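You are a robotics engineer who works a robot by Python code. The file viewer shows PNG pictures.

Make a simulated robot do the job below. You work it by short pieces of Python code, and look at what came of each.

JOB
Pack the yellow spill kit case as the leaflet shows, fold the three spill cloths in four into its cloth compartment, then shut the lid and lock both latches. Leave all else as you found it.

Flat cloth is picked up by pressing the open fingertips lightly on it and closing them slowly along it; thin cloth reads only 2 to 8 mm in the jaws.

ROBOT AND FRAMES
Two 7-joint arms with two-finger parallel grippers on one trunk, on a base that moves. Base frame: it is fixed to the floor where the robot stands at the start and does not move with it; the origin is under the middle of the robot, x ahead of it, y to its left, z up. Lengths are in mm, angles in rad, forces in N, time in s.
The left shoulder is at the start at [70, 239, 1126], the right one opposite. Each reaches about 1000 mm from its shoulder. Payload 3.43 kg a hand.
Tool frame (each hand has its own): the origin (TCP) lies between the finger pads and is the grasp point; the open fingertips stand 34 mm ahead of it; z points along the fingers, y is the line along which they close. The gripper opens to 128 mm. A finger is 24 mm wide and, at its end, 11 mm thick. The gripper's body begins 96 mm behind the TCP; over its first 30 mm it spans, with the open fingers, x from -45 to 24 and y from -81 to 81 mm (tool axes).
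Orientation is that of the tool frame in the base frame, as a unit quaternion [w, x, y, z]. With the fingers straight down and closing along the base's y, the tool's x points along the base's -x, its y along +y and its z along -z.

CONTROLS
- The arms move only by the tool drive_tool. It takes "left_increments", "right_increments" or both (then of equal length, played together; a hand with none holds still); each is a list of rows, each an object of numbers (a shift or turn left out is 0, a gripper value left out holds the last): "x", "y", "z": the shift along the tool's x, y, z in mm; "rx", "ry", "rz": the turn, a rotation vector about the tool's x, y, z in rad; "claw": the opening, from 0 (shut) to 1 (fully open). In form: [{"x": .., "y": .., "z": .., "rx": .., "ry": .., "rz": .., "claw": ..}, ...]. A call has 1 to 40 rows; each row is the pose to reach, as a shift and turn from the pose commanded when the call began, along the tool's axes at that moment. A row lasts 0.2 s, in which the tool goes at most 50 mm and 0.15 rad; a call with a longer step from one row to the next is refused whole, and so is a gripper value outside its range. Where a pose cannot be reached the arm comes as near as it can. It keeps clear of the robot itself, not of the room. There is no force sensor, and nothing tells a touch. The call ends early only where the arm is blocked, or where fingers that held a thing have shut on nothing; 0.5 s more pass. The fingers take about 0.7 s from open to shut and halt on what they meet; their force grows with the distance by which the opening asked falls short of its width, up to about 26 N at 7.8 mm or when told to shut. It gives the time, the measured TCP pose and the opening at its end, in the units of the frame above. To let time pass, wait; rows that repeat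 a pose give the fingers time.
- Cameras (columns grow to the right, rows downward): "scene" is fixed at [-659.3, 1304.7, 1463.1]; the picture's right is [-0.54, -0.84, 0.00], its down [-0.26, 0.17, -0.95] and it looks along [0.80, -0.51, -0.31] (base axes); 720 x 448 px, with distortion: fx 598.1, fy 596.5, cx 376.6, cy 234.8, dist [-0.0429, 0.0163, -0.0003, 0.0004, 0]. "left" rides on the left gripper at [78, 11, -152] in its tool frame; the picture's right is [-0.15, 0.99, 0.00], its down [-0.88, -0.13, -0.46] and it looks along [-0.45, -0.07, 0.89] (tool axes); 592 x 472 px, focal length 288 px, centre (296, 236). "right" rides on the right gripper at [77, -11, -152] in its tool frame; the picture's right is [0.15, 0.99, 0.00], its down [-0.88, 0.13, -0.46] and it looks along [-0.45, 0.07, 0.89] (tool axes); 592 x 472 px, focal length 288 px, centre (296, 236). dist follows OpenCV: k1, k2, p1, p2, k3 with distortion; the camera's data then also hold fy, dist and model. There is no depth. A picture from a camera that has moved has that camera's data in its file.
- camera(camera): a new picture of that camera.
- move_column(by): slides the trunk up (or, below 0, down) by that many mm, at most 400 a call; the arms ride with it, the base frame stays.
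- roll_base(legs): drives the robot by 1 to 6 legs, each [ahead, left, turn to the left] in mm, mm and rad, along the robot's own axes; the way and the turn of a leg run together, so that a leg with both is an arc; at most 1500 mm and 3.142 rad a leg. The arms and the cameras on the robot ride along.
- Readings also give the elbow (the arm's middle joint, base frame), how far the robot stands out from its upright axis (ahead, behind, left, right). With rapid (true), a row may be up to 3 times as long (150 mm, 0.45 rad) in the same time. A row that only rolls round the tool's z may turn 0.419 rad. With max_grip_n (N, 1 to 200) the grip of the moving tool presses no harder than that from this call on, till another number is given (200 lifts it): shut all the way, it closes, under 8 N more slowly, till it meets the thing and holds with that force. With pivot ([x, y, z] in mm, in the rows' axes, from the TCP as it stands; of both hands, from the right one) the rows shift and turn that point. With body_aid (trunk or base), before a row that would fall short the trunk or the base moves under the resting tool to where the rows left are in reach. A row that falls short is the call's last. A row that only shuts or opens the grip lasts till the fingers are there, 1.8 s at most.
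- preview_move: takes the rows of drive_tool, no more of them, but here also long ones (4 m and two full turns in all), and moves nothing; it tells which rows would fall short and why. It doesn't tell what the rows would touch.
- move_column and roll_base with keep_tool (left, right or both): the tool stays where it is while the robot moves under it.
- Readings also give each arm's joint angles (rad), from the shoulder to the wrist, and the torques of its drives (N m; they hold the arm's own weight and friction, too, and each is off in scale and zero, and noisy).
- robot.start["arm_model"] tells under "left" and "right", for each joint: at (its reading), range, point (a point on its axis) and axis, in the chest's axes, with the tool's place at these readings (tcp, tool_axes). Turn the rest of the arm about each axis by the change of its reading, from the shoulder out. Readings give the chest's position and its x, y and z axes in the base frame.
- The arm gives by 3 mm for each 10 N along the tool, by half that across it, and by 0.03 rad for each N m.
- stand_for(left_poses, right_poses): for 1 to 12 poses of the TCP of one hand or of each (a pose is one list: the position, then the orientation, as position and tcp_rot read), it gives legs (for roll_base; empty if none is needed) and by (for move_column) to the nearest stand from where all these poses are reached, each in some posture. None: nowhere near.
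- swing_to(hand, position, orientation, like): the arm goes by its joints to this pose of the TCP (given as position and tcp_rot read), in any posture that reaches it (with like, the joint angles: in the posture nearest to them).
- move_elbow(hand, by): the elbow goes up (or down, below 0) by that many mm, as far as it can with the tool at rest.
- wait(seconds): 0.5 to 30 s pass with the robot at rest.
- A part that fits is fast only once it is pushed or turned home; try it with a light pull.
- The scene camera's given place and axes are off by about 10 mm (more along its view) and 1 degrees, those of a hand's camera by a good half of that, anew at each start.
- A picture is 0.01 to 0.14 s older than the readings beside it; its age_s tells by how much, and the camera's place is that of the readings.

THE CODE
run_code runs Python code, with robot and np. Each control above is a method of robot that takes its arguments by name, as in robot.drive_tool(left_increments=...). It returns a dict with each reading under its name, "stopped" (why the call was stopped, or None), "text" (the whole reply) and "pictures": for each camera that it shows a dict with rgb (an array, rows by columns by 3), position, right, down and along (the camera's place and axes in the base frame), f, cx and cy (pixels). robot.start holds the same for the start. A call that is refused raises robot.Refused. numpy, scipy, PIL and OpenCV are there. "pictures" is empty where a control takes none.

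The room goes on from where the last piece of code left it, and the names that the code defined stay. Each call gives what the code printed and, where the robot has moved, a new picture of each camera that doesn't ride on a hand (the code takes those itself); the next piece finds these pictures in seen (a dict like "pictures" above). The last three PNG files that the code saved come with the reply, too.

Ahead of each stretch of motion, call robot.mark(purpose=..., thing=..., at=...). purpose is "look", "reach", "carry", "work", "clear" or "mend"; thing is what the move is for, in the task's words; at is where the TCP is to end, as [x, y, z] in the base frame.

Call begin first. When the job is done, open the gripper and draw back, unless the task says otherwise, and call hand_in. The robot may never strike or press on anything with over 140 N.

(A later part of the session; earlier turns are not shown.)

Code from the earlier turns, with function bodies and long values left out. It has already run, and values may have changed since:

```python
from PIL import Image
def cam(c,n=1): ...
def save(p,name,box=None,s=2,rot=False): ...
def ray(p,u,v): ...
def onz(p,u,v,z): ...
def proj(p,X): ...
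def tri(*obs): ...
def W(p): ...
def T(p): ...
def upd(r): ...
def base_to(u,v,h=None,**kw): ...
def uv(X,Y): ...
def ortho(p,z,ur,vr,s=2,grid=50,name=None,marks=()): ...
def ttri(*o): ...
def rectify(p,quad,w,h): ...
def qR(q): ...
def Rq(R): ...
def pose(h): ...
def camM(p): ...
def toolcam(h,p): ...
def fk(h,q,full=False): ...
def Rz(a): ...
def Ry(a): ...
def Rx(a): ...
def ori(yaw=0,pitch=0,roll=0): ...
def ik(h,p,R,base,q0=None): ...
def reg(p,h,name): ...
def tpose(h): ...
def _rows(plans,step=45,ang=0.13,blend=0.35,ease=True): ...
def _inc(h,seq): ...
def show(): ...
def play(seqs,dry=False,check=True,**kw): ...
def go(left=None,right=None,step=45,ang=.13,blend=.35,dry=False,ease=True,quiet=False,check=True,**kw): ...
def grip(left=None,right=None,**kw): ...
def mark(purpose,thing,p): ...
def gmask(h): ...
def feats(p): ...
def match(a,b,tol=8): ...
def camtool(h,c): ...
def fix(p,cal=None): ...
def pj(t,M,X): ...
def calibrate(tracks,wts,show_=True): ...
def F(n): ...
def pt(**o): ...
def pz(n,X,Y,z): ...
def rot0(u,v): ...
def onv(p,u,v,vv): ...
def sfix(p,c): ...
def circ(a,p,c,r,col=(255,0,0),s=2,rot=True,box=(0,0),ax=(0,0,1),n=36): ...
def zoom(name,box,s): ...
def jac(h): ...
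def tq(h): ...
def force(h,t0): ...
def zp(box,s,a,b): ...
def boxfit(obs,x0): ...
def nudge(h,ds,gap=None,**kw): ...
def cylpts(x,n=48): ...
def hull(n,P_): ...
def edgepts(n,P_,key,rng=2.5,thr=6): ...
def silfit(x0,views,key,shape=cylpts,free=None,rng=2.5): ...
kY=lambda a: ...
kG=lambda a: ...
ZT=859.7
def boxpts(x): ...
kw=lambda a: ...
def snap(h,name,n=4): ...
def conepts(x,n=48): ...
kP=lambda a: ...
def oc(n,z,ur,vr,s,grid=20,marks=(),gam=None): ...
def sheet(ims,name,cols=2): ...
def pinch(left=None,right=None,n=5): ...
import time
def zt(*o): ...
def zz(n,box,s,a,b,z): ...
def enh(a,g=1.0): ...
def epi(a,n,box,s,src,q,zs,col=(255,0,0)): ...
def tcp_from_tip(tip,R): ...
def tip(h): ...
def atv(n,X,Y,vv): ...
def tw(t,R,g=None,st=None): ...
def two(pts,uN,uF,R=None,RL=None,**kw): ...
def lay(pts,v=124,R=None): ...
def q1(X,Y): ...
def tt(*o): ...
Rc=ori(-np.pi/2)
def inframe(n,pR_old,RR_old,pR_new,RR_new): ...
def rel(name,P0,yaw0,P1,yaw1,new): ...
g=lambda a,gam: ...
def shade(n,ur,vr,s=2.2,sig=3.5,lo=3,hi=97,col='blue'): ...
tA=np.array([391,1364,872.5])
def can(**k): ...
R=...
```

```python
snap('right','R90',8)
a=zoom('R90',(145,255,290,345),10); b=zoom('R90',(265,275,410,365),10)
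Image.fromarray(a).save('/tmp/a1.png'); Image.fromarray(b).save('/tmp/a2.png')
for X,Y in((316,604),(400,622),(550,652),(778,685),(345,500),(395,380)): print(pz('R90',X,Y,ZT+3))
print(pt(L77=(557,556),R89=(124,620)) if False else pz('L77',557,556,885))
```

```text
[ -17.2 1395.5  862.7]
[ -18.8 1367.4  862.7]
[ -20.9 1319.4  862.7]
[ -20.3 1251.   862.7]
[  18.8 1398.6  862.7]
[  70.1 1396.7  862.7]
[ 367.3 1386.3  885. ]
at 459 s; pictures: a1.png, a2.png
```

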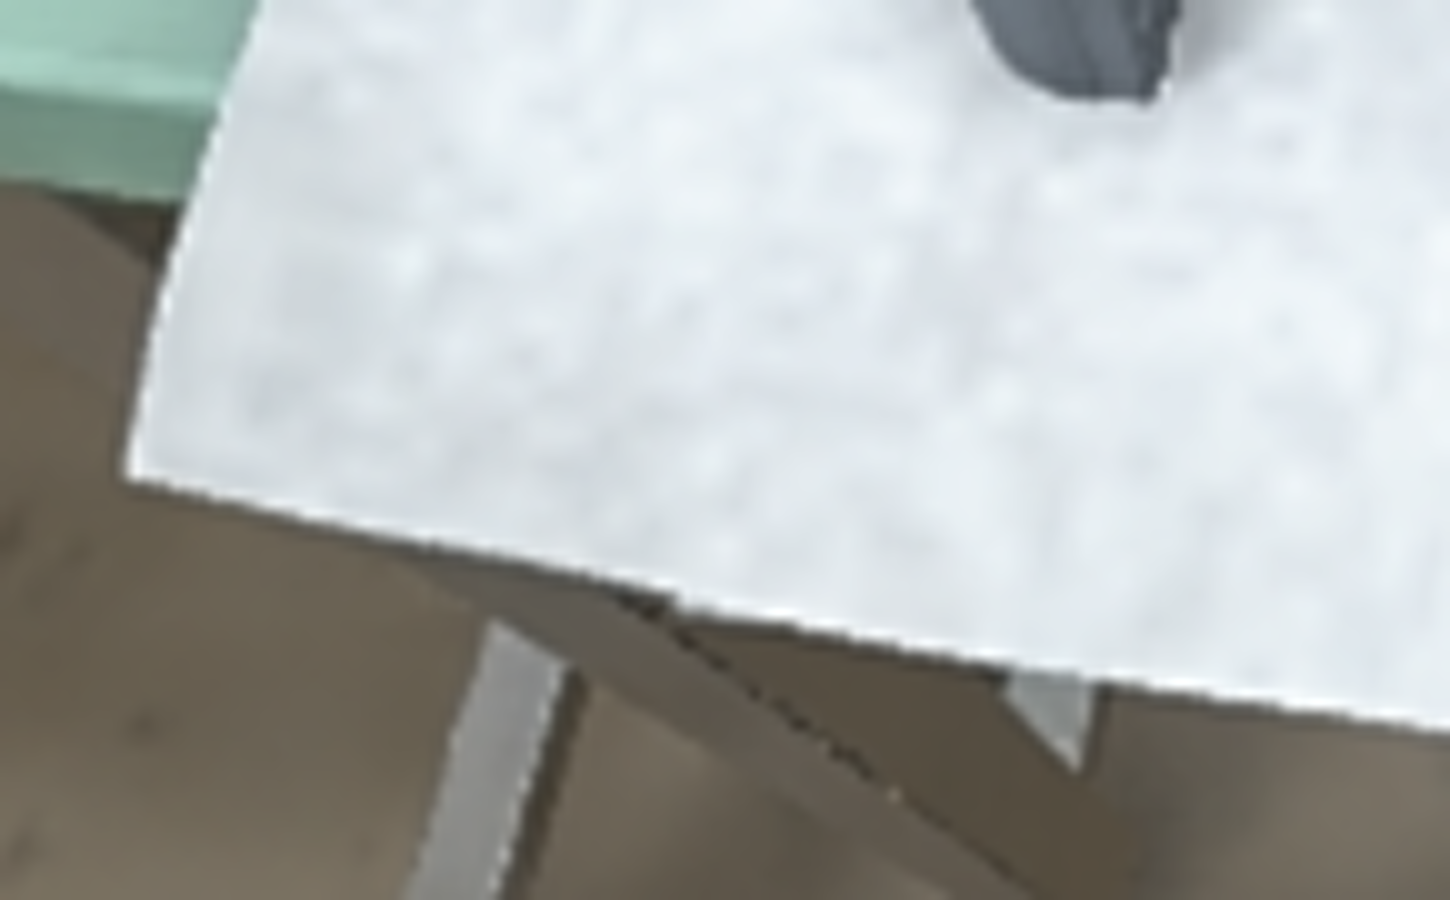

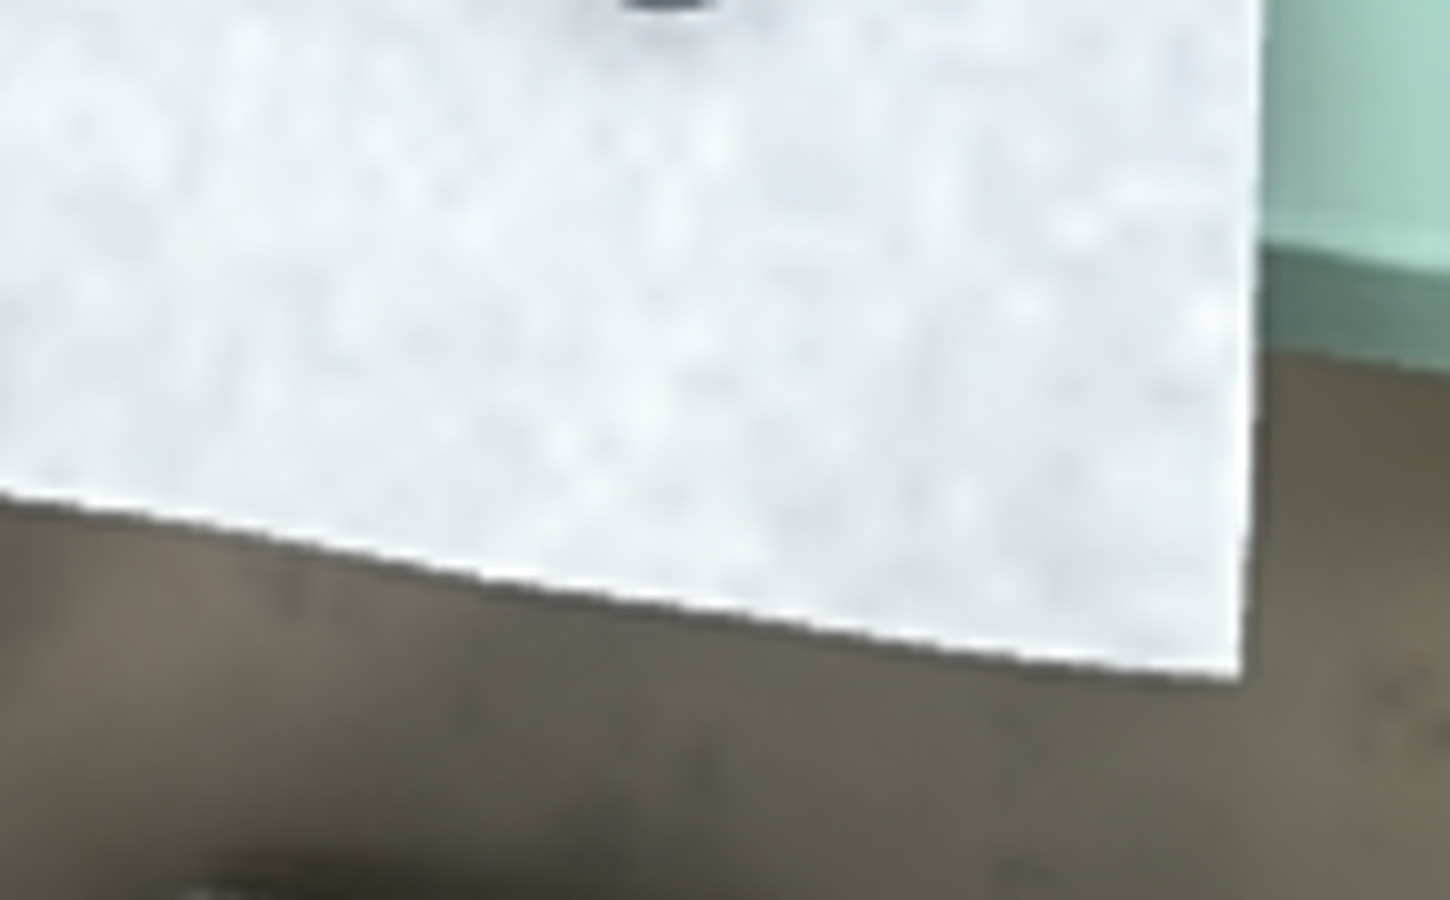

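```python
RA=ori(0,0,-.4); tA=np.array([356,1376,872.5]); RB=ori(0,-.2,-.48); tB=np.array([-10,1378,858.])
mark('mend','white spill cloth',tcp_from_tip(tB,RB))
go(left=[tw(tA-70*RA[:,2],RA,38,25),tw(tA-40*RA[:,2],RA,37,25),tw(tA,RA,36,14)],
   right=[((22,1330,935),ori(0,-.05,-.1),40,20),tw(tB-42*RB[:,2],RB,40,25),tw(tB,RB,40,14)],ang=.14)
time.sleep(.5)
snap('left','L78',3); snap('right','R91',3)
sheet([zoom('L78',(200,170,400,350),4),zoom('R91',(200,170,400,350),4)],'/tmp/s.png',2)
```

```text
NOT MOVED: right hand would fall short: row 7 (row 7: the arm would meet the robot's body; short by 7.0 mm and 0.017 rad; another posture of the arm reaches the last pose; with body_aid the robot looks for a place from which the rows are in reach)
Traceback (most recent call last):
  File "code139", line 3, in <module>
    go(left=[tw(tA-70*RA[:,2],RA,38,25),tw(tA-40*RA[:,2],RA,37,25),tw(tA,RA,36,14)],
    ~~^^^^^^^^^^^^^^^^^^^^^^^^^^^^^^^^^^^^^^^^^^^^^^^^^^^^^^^^^^^^^^^^^^^^^^^^^^^^^^
  File "code10", line 70, in go
    r=play(_rows(plans,step,ang,blend,ease),dry,check,**kw)
  File "code10", line 64, in play
    if 'short' in t and 'would fall short' in t: print('NOT MOVED:',t); raise RuntimeError('unreachable')
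                                                                        ^^^^^^^^^^^^^^^^^^^^^^^^^^^^^^^^^
RuntimeError: unreachable
at 459 s; pictures: scene
```

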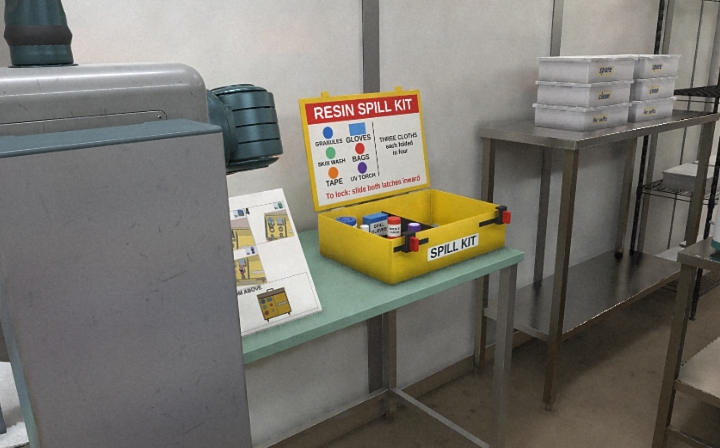

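```python
done=False
for ang_ in ((0,-.25,-.45),(0,-.2,-.4),(-.1,-.2,-.4),(0,-.15,-.33)):
    RB=ori(*ang_)
    try:
        go(left=[tw(tA-70*RA[:,2],RA,38,25),tw(tA-40*RA[:,2],RA,37,25),tw(tA,RA,36,14)],
           right=[((22,1330,935),ori(0,-.05,-.1),40,20),tw(tB-38*RB[:,2],RB,40,25),tw(tB,RB,40,14)],ang=.14)
        print(ang_); done=True; break
    except RuntimeError as e:
        if str(e)!='unreachable': raise
time.sleep(.5)
snap('left','L78',3); snap('right','R91',3)
sheet([zoom('L78',(200,170,400,350),4),zoom('R91',(200,170,400,350),4)],'/tmp/s.png',2)
```

```text
left [ 356.2 1389.4  903.9] z [-0.   -0.39 -0.92] y [ 0.01  0.92 -0.39] gap 35.8 q [ 1.42  0.61 -1.92  1.48 -1.34  0.84 -2.42] elb [ 140. 1698. 1271.]
right [  -3.5 1392.3  885.3] z [-0.22 -0.44 -0.87] y [-0.11  0.9  -0.42] gap 40.3 q [ 1.25 -0.39 -1.98  1.48 -1.47  1.62 -1.29] elb [ 138. 1188. 1202.]
(0, -0.25, -0.45)
at 462 s; pictures: scene, s.png
```

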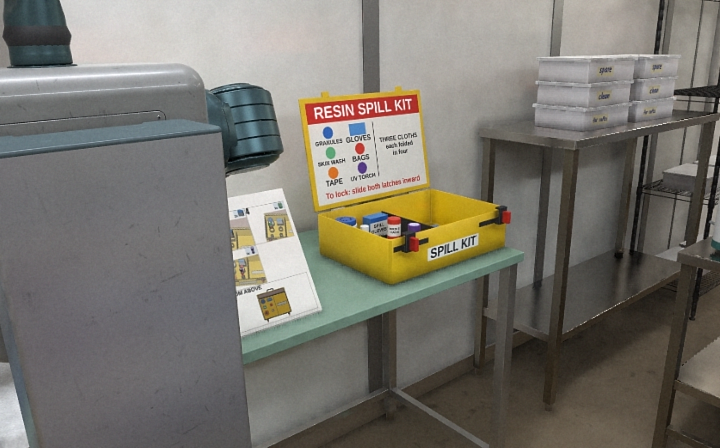

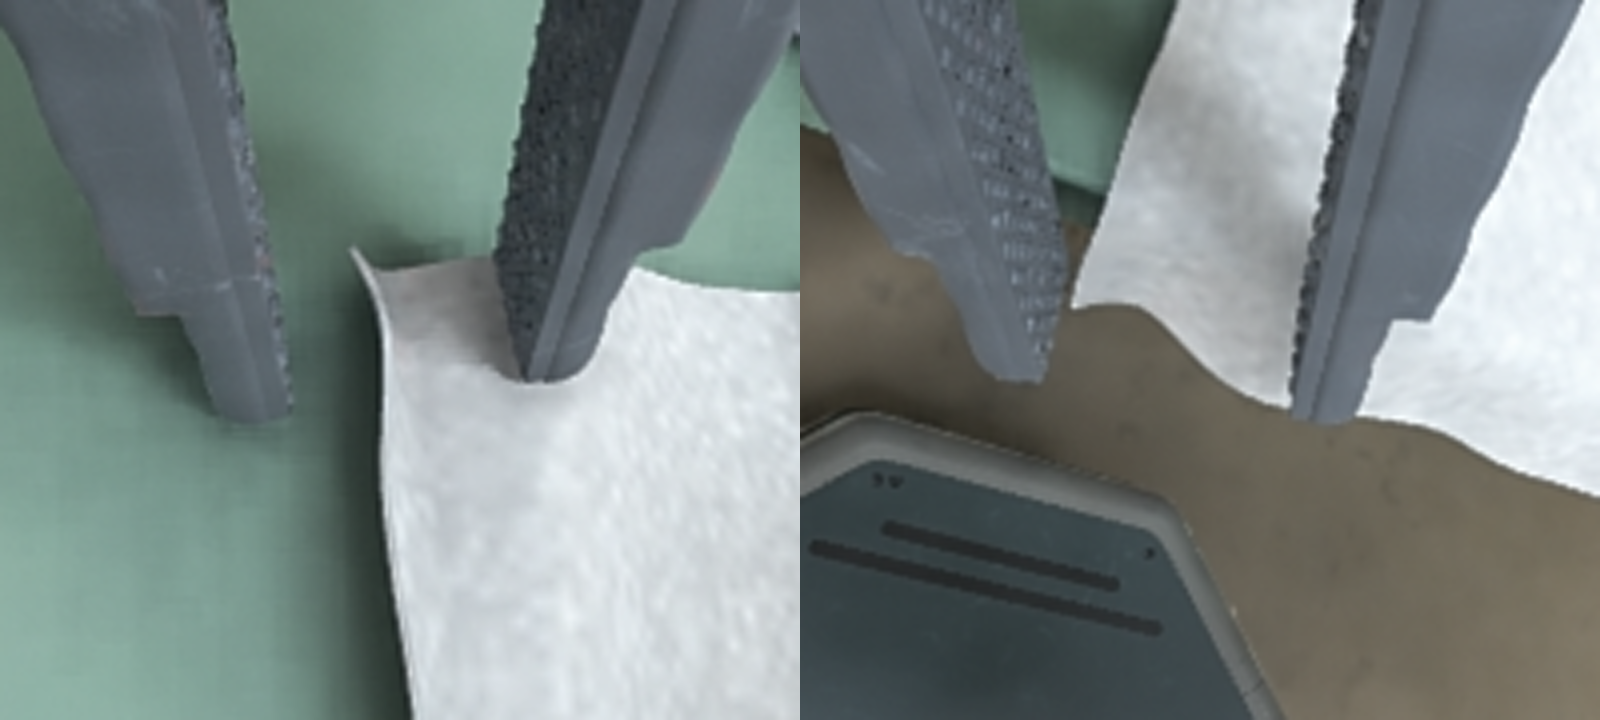

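```python
pinch(left=True,right=True,n=4)
snap('left','L79',3); snap('right','R92',3)
sheet([zoom('L79',(200,170,400,350),4),zoom('R92',(200,170,400,350),4)],'/tmp/s.png',2)
```

```text
gaps 1.8 2.0 [ 356.4 1389.3  904.1] [  -3.9 1392.2  885.4]
at 473 s; pictures: scene, s.png
```

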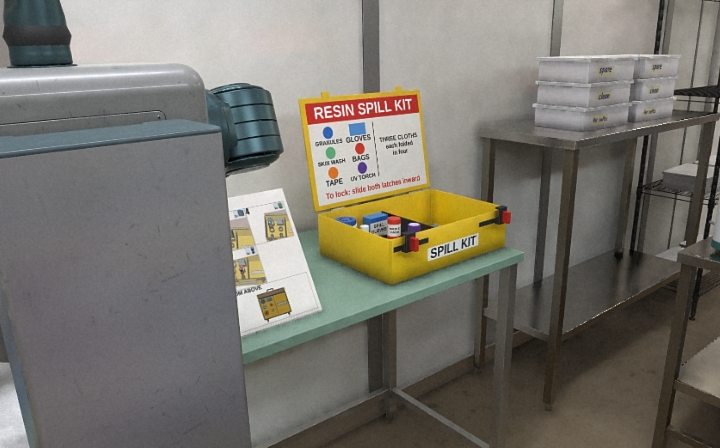

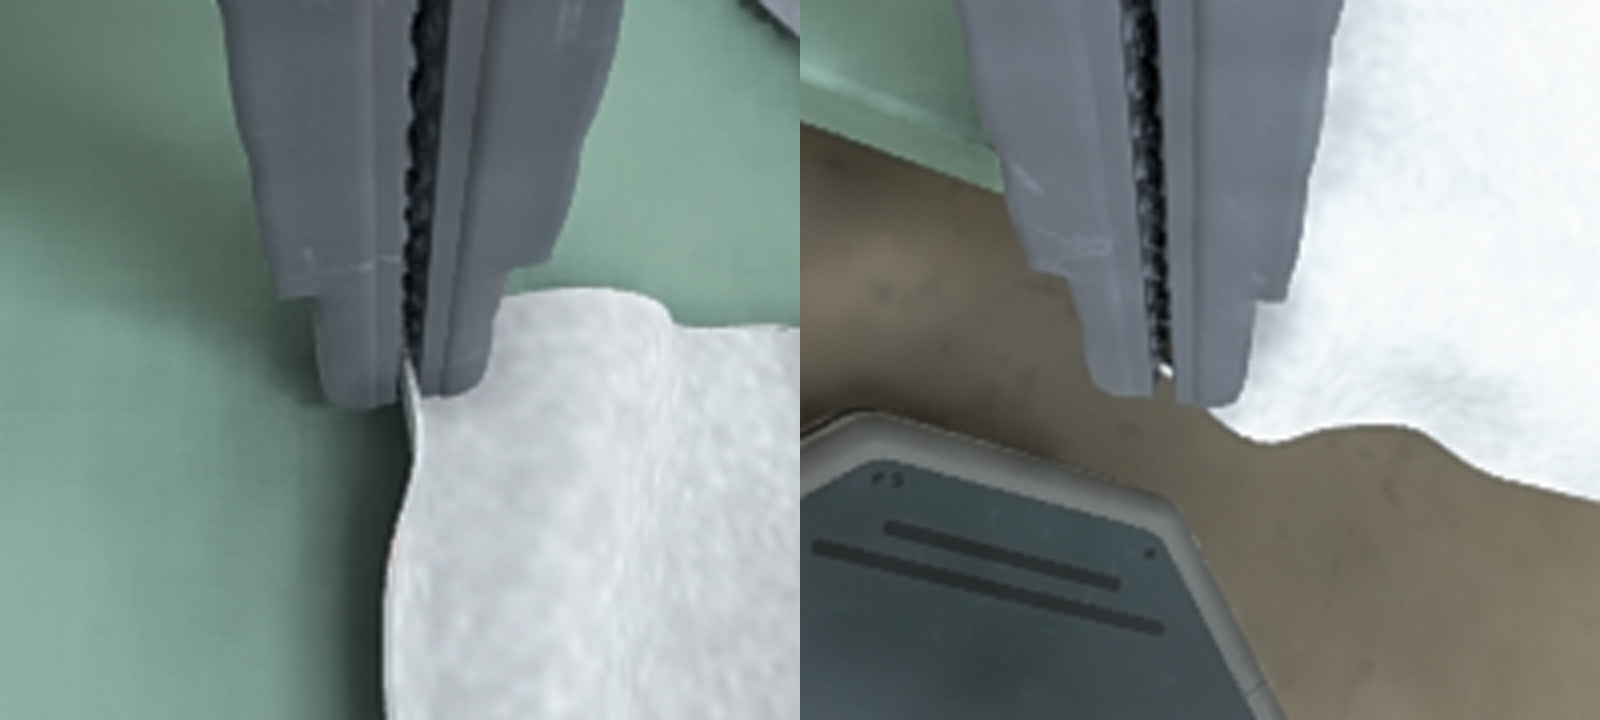

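```python
mark('mend','white spill cloth',(17,1400,ZT+345))
R0=ori(0)
L=[tw((355,1365,ZT+45),ori(0,0,-.25),None,14),tw((358,1325,ZT+115),R0,None,22),tw((361,1350,ZT+200),R0,None,22),tw((363,1375,ZT+238),R0,None,20),tw((368,1440,ZT+236),R0,None,20),tw((376,1452,ZT+275),R0,None,20),tw((381,1420,ZT+312),R0,None,20)]
Rr=[tw((-9,1365,ZT+38),ori(0,-.2,-.25),None,14),tw((-5,1322,ZT+113),ori(0,-.1,0),None,22),tw((-2,1347,ZT+200),R0,None,22),tw((0,1372,ZT+238),R0,None,20),tw((5,1437,ZT+236),R0,None,20),tw((13,1450,ZT+275),R0,None,20),tw((18,1420,ZT+312),R0,None,20)]
go(left=L,right=Rr)
time.sleep(2.5)
snap('left','L80',3); snap('right','R93',3)
sheet([zoom('L80',(170,170,430,440),3),zoom('R93',(170,170,430,440),3)],'/tmp/s.png',2)
```

```text
left [ 379.2 1419.8 1205.3] z [ 0.  0. -1.] y [0. 1. 0.] gap 1.8 q [ 1.97  0.51 -1.94  1.5  -1.22  1.44 -2.25] elb [ 139. 1660. 1478.]
right [  18.2 1420.7 1205.1] z [ 0. -0. -1.] y [ 0.  1. -0.] gap 2.0 q [ 1.76 -0.22 -1.4   1.94 -1.36  1.62 -0.96] elb [ 179. 1126. 1419.]
at 482 s; pictures: scene, s.png
```

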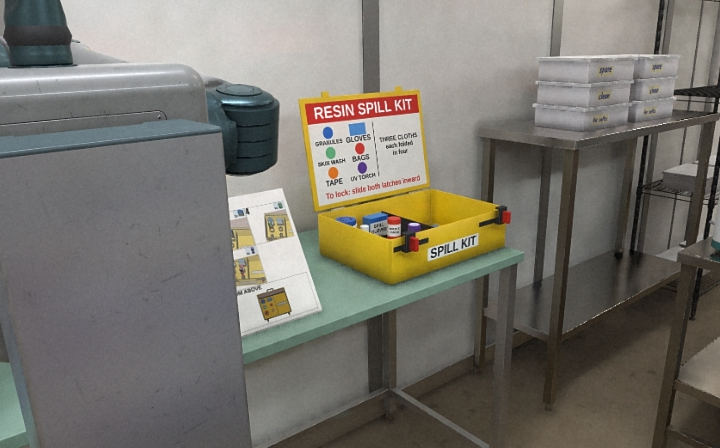

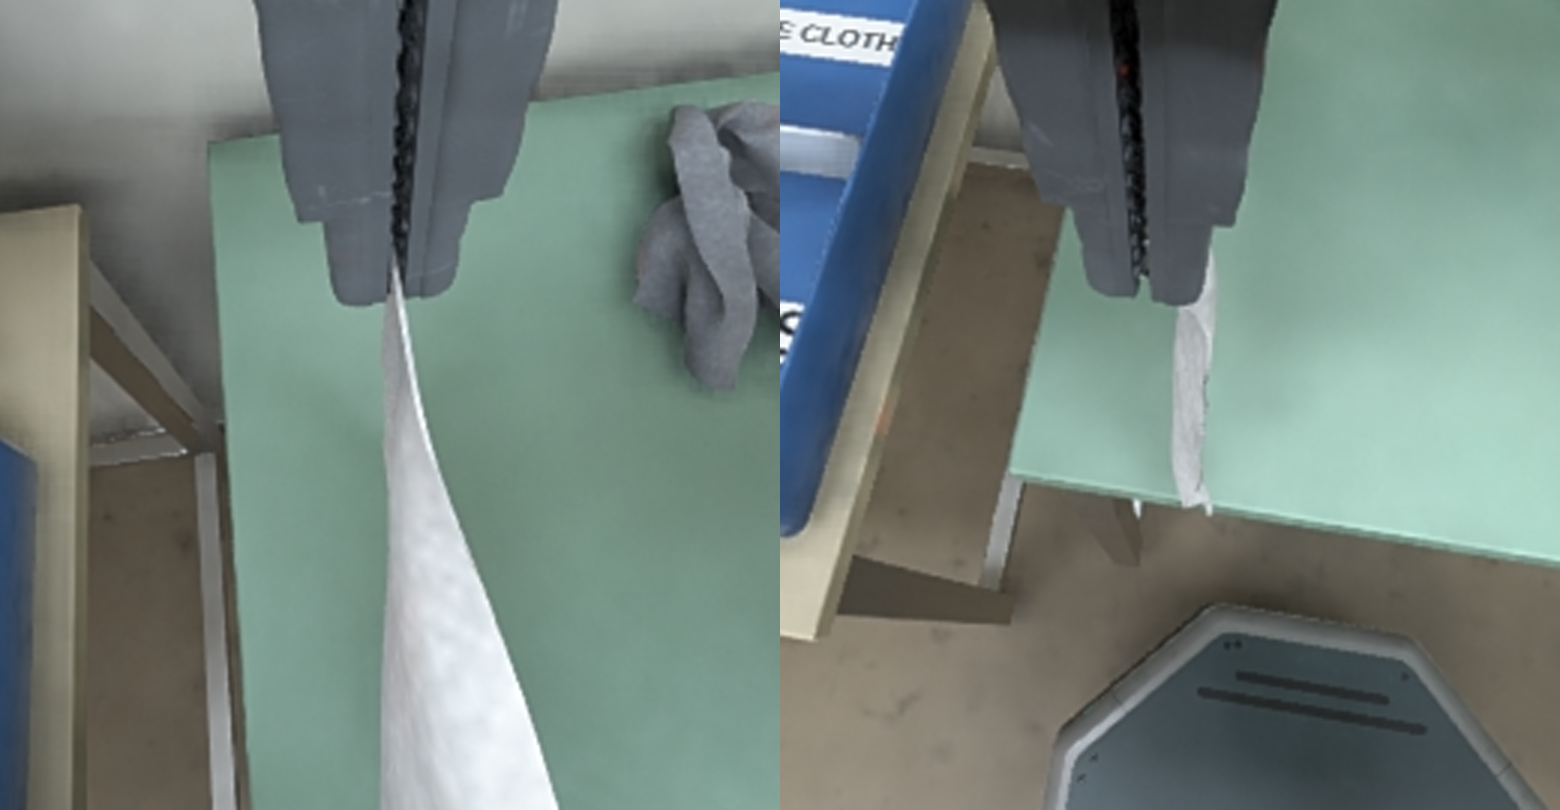

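```python
mark('work','white spill cloth',(18,1470,ZT+90))
two([(1300,310,22),(1180,300,16)],19,382)
time.sleep(2.5)
two([(1183,280,12),(1210,252,16),(1295,168,22),(1400,85,22),(1468,58,16)],19,382)
time.sleep(1)
snap('left','L81',3); snap('right','R94',3)
save(F('L81'),'/tmp/L81.png',rot=True,s=2); save(F('R94'),'/tmp/R94.png',rot=True,s=2)
sheet([oc('L81',ZT+2,(-20,440),(1120,1500),2),oc('R94',ZT+2,(-20,440),(1120,1500),2)],'/tmp/s.png',2)
```

```text
left [ 383.1 1179.1 1193.9] z [ 0. -0. -1.] y [-0.01  1.   -0.  ] gap 1.8 q [ 1.9   0.03 -1.88  1.17 -1.16  1.44 -2.07] elb [ 187. 1458. 1464.]
right [  19.1 1179.  1194.4] z [-0. -0. -1.] y [ 0.  1. -0.] gap 2.0 q [ 1.7   0.32 -1.32  2.5  -1.26  1.64 -0.93] elb [ 188.  893. 1400.]
left [ 381.8 1468.9  952. ] z [ 0. -0. -1.] y [ 0.  1. -0.] gap 1.8 q [ 1.64  0.54 -2.11  1.46 -1.45  1.08 -2.27] elb [ 158. 1674. 1346.]
right [  19.2 1469.6  952.6] z [ 0.  0. -1.] y [0. 1. 0.] gap 2.0 q [ 1.3  -0.32 -1.78  1.75 -1.85  1.5  -1.03] elb [ 157. 1163. 1224.]
at 494 s; pictures: scene, L81.png, R94.png, s.png
```

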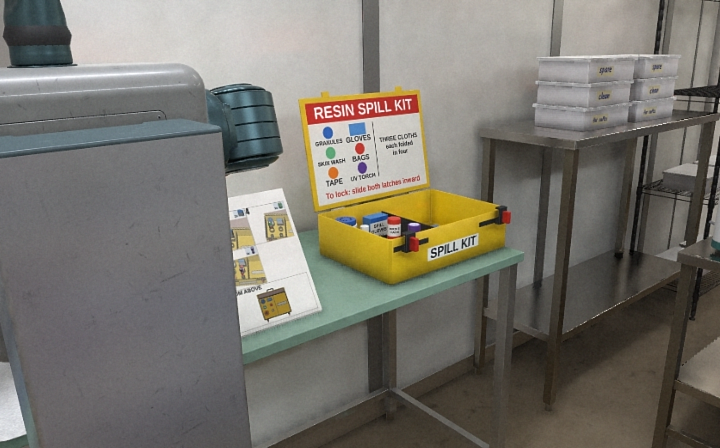

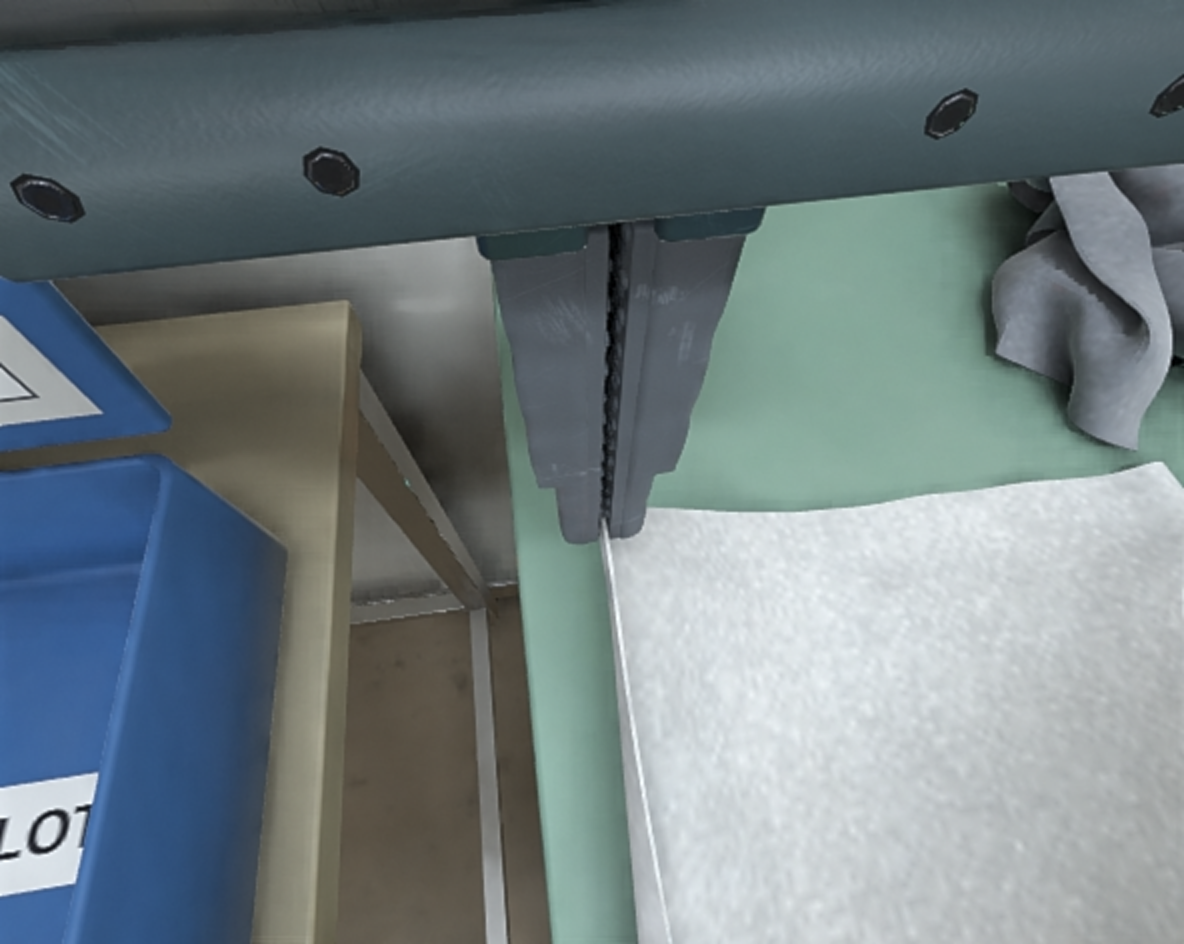

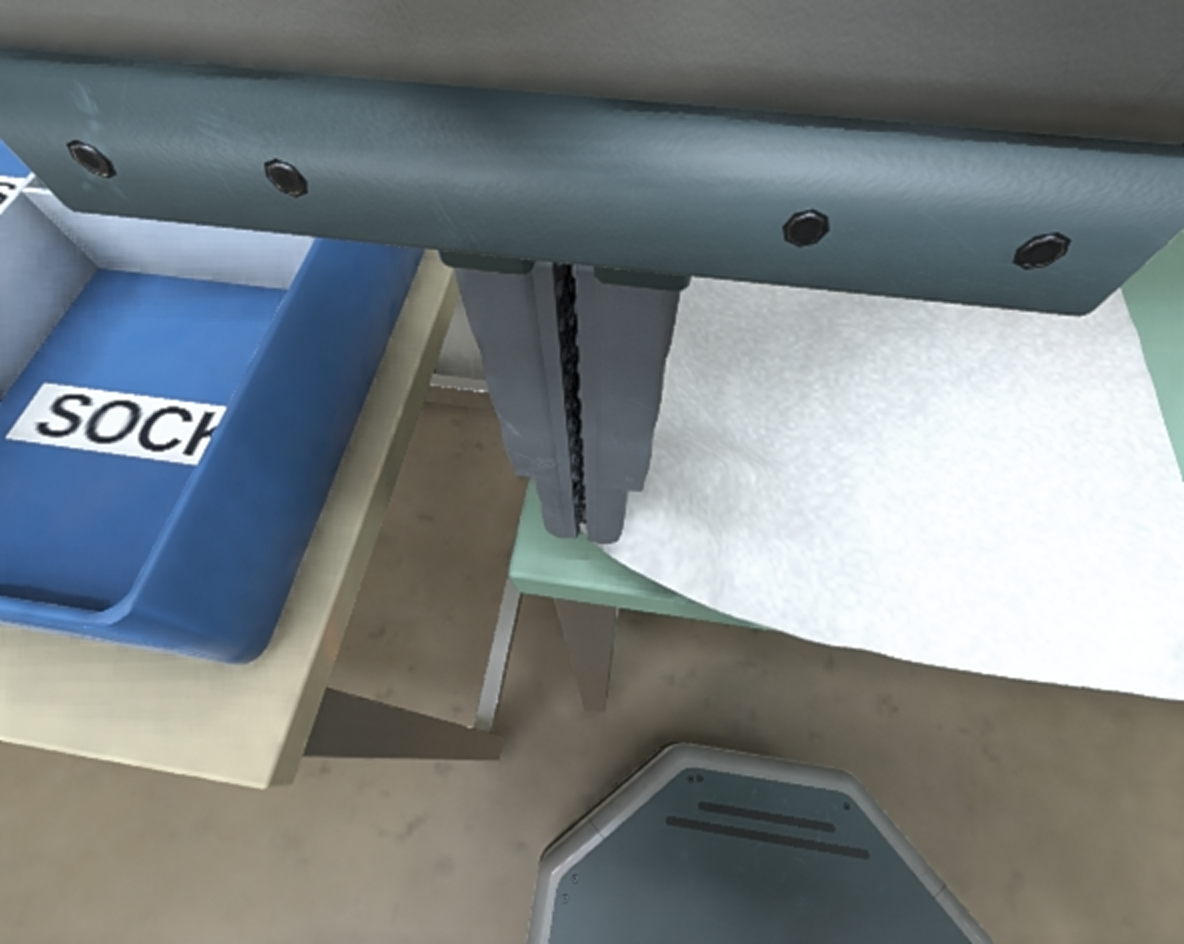

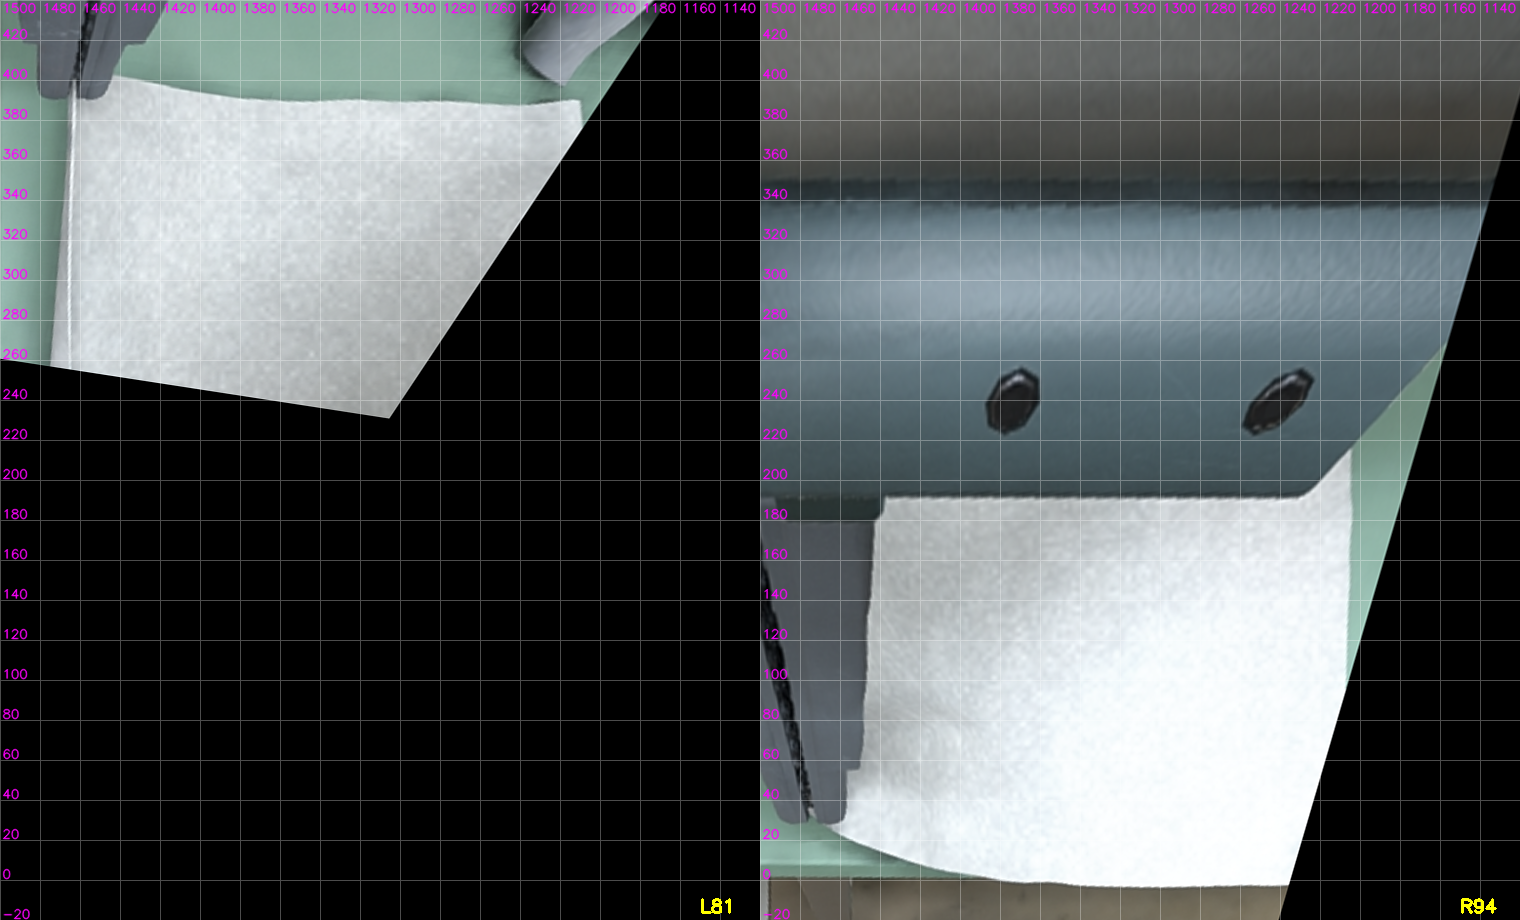

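```python
mark('work','white spill cloth',(11,1222,ZT+45))
pts=[(1432,95,18,17,380),(1360,112,20,14,378),(1290,88,20,12,377),(1243,44,16,11,376.5),(1230,22,10,11,376.5)]
go(left=[tw((uF,v,ZT+h),R0,None,st) for v,h,st,uN,uF in pts],right=[tw((uN,v-6*(1470-v)/240,ZT+h),R0,None,st) for v,h,st,uN,uF in pts])
time.sleep(1)
snap('left','L82',3); snap('right','R95',3)
sheet([zoom('L82',(60,130,460,472),2.3),zoom('R95',(60,130,460,472),2.3)],'/tmp/s.png',2)
sheet([oc('L82',ZT+4,(-20,440),(1160,1400),2),oc('R95',ZT+4,(-20,440),(1160,1400),2)],'/tmp/s2.png',2)
```

```text
left [ 376.7 1229.3  915.6] z [ 0.  0. -1.] y [0. 1. 0.] gap 1.8 q [ 1.53  0.08 -2.06  1.21 -1.42  1.09 -2.04] elb [ 205. 1483. 1304.]
right [  12.2 1223.2  915.9] z [ 0.  0. -1.] y [-0.01  1.    0.  ] gap 2.0 q [ 1.27  0.22 -1.93  2.34 -2.09  1.48 -0.95] elb [ 179.  935. 1199.]
at 499 s; pictures: scene, s.png, s2.png
```

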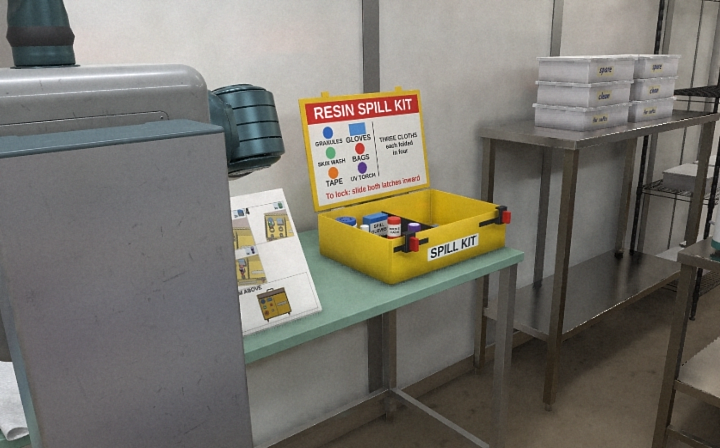

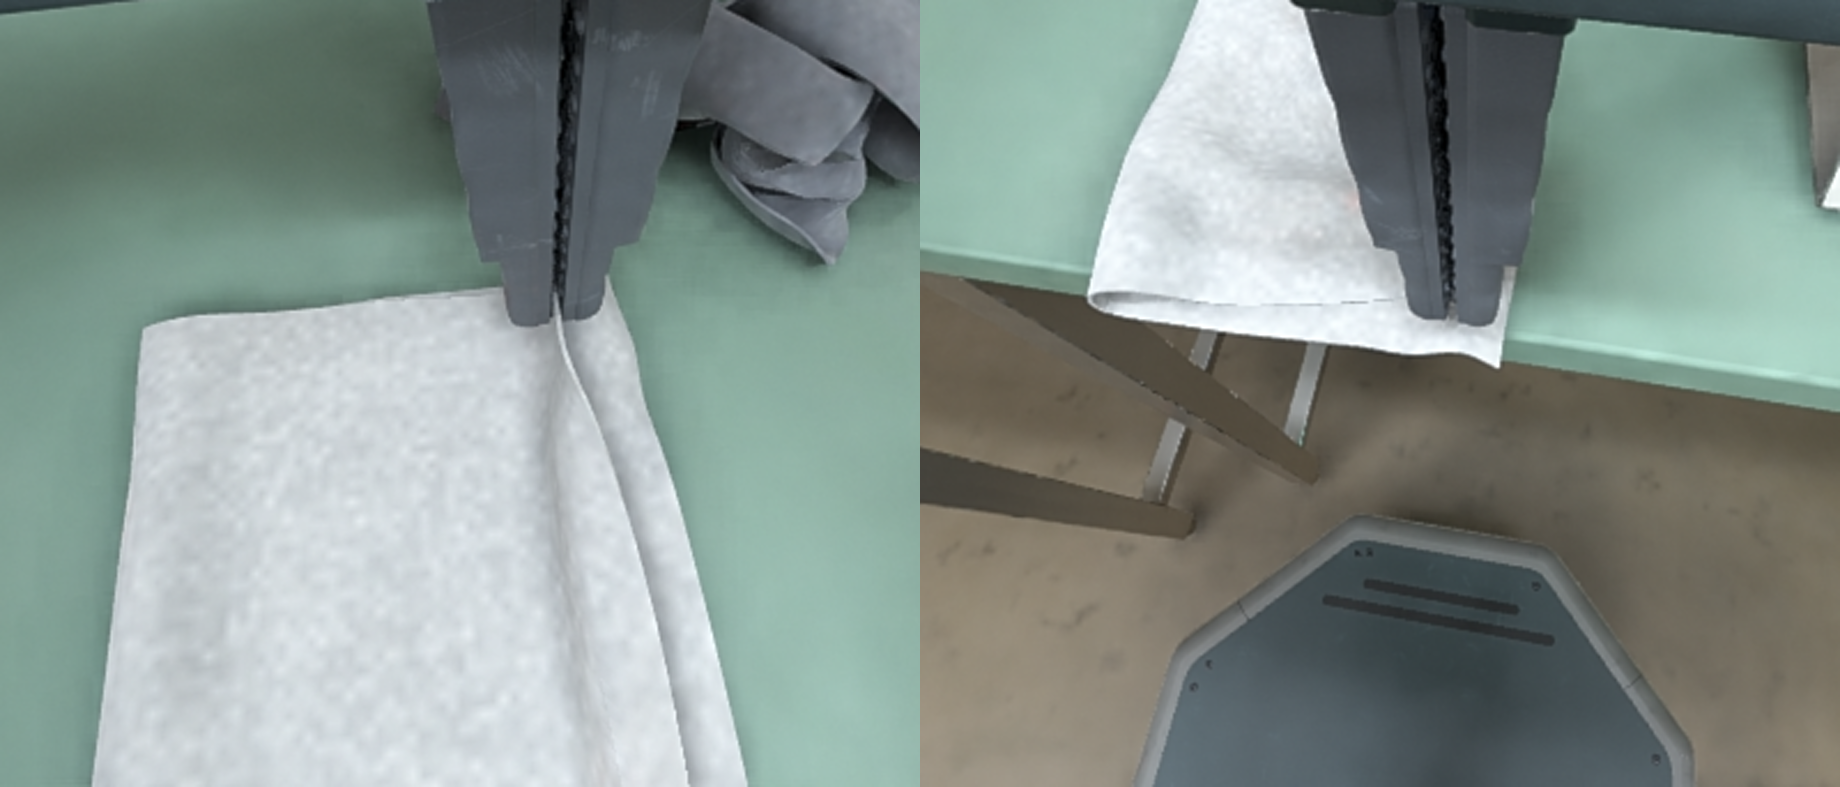

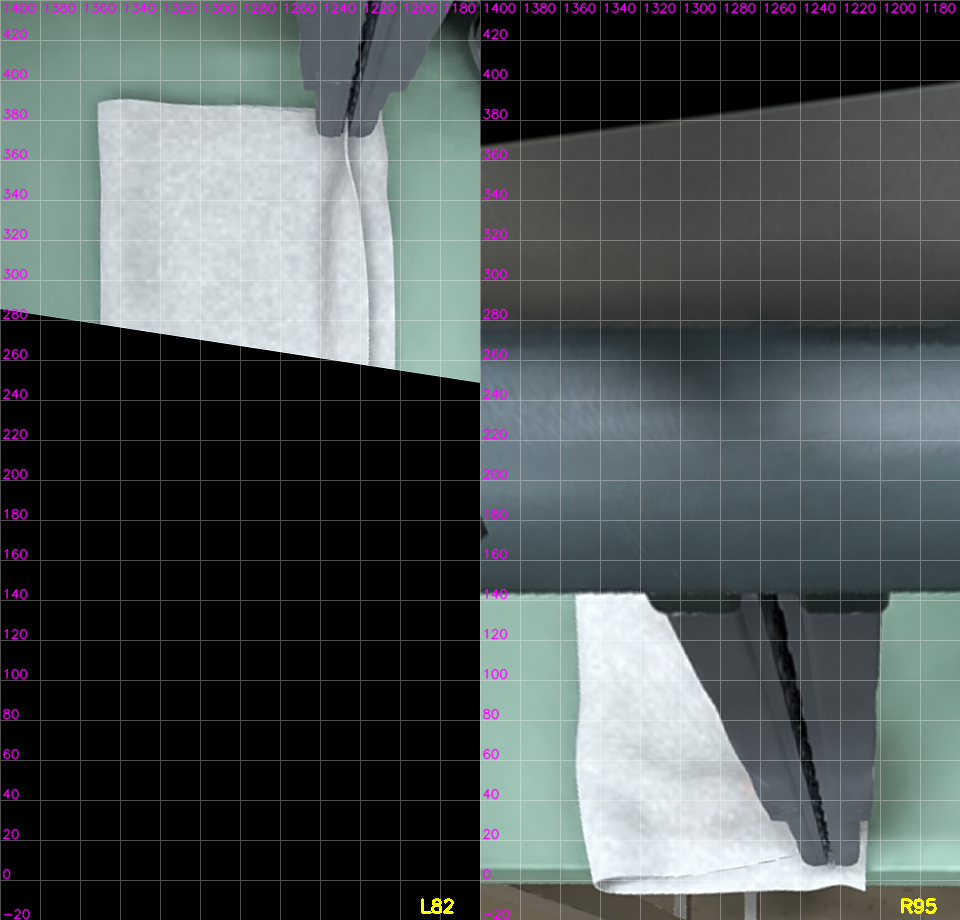

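```python
go(left=[tw((375,1226,ZT+8),R0,None,8)],right=[tw((8.5,1219,ZT+8),R0,None,8)])
mark('clear','white spill cloth',(110,1280,ZT+215))
grip(left=14,right=14)
go(left=[tw((374,1204,ZT+8),R0,16,12),tw((368,1200,ZT+60),R0,24,25),tw((355,1260,ZT+150),R0,34,35),((335,1330,ZT+215),R0,44)],
   right=[tw((9,1197,ZT+8),R0,16,12),tw((20,1197,ZT+60),R0,24,25),tw((65,1240,ZT+140),ori(-.25),55,35),((110,1280,ZT+215),ori(-.6),80)],ang=.14)
time.sleep(1.5)
snap('left','L83',3); snap('right','R96',3)
sheet([oc('L83',ZT+4,(-30,420),(1160,1400),2.2),oc('R96',ZT+4,(-30,420),(1160,1400),2.2)],'/tmp/s.png',2)
```

```text
left [ 375.4 1225.9  902.4] z [ 0.  0. -1.] y [-0.01  1.    0.  ] gap 1.8 q [ 1.52  0.06 -2.09  1.18 -1.41  1.07 -2.04] elb [ 205. 1476. 1298.]
right [   8.7 1219.6  902.5] z [ 0.    0.01 -1.  ] y [0.   1.   0.01] gap 2.0 q [ 1.24  0.23 -1.96  2.33 -2.13  1.48 -0.95] elb [ 174.  931. 1189.]
gaps 13.8 14.0
left [ 335.9 1330.1 1074. ] z [ 0. -0. -1.] y [ 0.  1. -0.] gap 44.8 q [ 1.83  0.38 -2.04  1.64 -1.34  1.2  -1.98] elb [ 175. 1608. 1429.]
right [ 109.6 1279.  1074.7] z [ 0.    0.01 -1.  ] y [0.56 0.82 0.01] gap 80.1 q [ 1.53  0.18 -1.6   2.15 -1.63  1.56 -0.57] elb [ 204.  954. 1319.]
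at 504 s; pictures: scene, s.png
```

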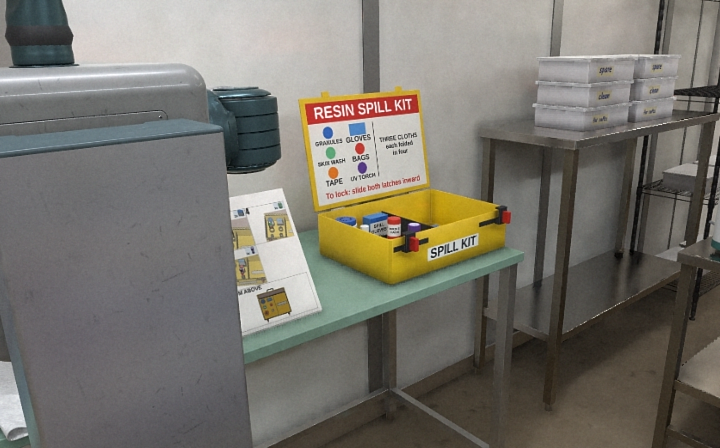

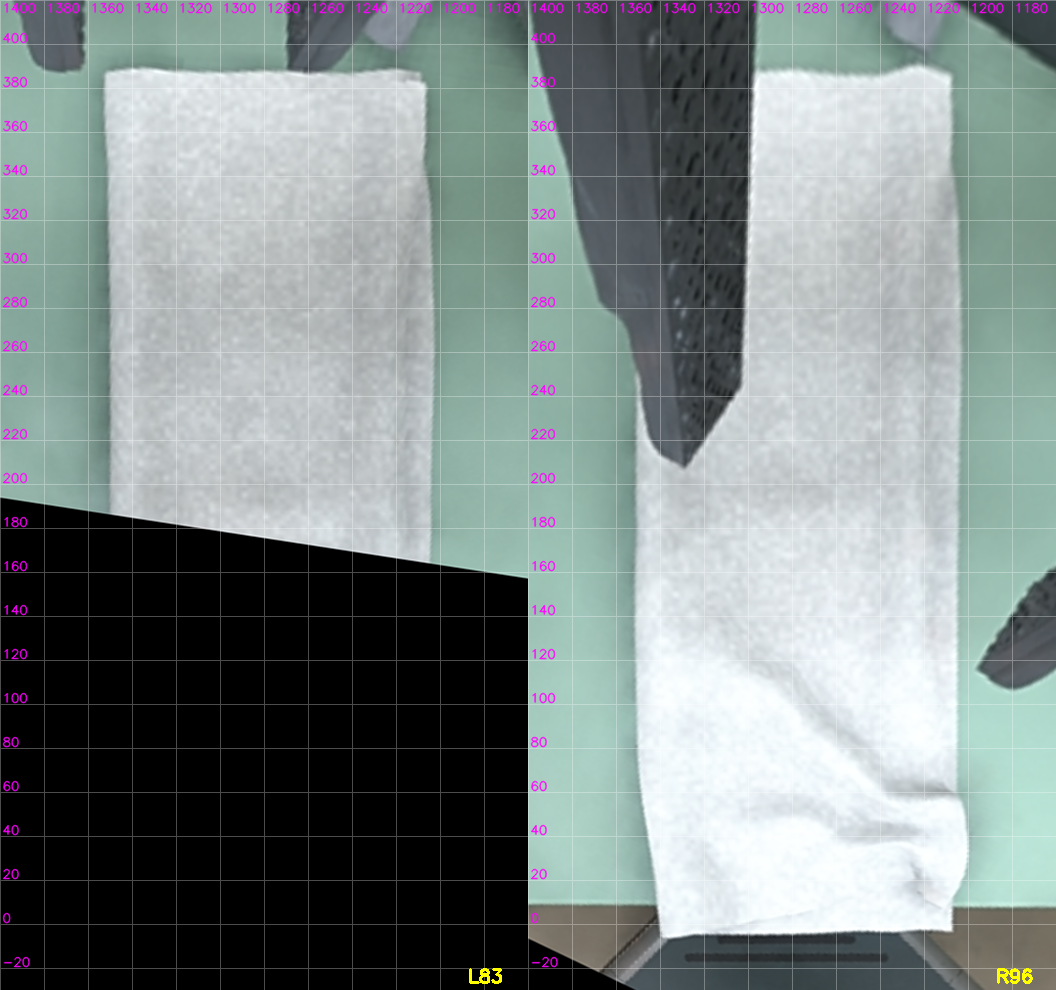

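```python
mark('reach','white spill cloth',(198,1277,892.5))
go(left=[((290,1410,1035),ori(-.4,.35),30),((235,1452,965),ori(-.85,.75),16),(None,None)],right=[((165,1278,1010),ori(-1.15),84),((198,1277,940),Rc,84,30),((198,1277,892.5),Rc,84,14)],ang=.14)
mark('work','white spill cloth',(198,1277,892.5))
pinch(right=True,n=9)
snap('left','L84',3); snap('right','R97',3)
save(F('L84'),'/tmp/L84.png',rot=True,s=2); save(F('R97'),'/tmp/R97.png',rot=True,s=2)
```

```text
left [ 233.8 1451.9  965.5] z [ 0.45 -0.51 -0.73] y [ 0.75  0.66 -0.  ] gap 15.8 q [ 1.42  1.1  -2.03  2.21 -2.56  0.5  -2.37] elb [  -6. 1845. 1290.]
right [ 197.8 1277.1  896.1] z [-0.   -0.01 -1.  ] y [ 1.  0. -0.] gap 83.0 q [ 1.26  0.2  -1.74  1.76 -1.93  1.41  0.05] elb [ 180.  945. 1199.]
gaps 15.8 9.6 [ 234.1 1452.4  965.8] [ 197.9 1277.7  896.1]
at 511 s; pictures: scene, L84.png, R97.png
```

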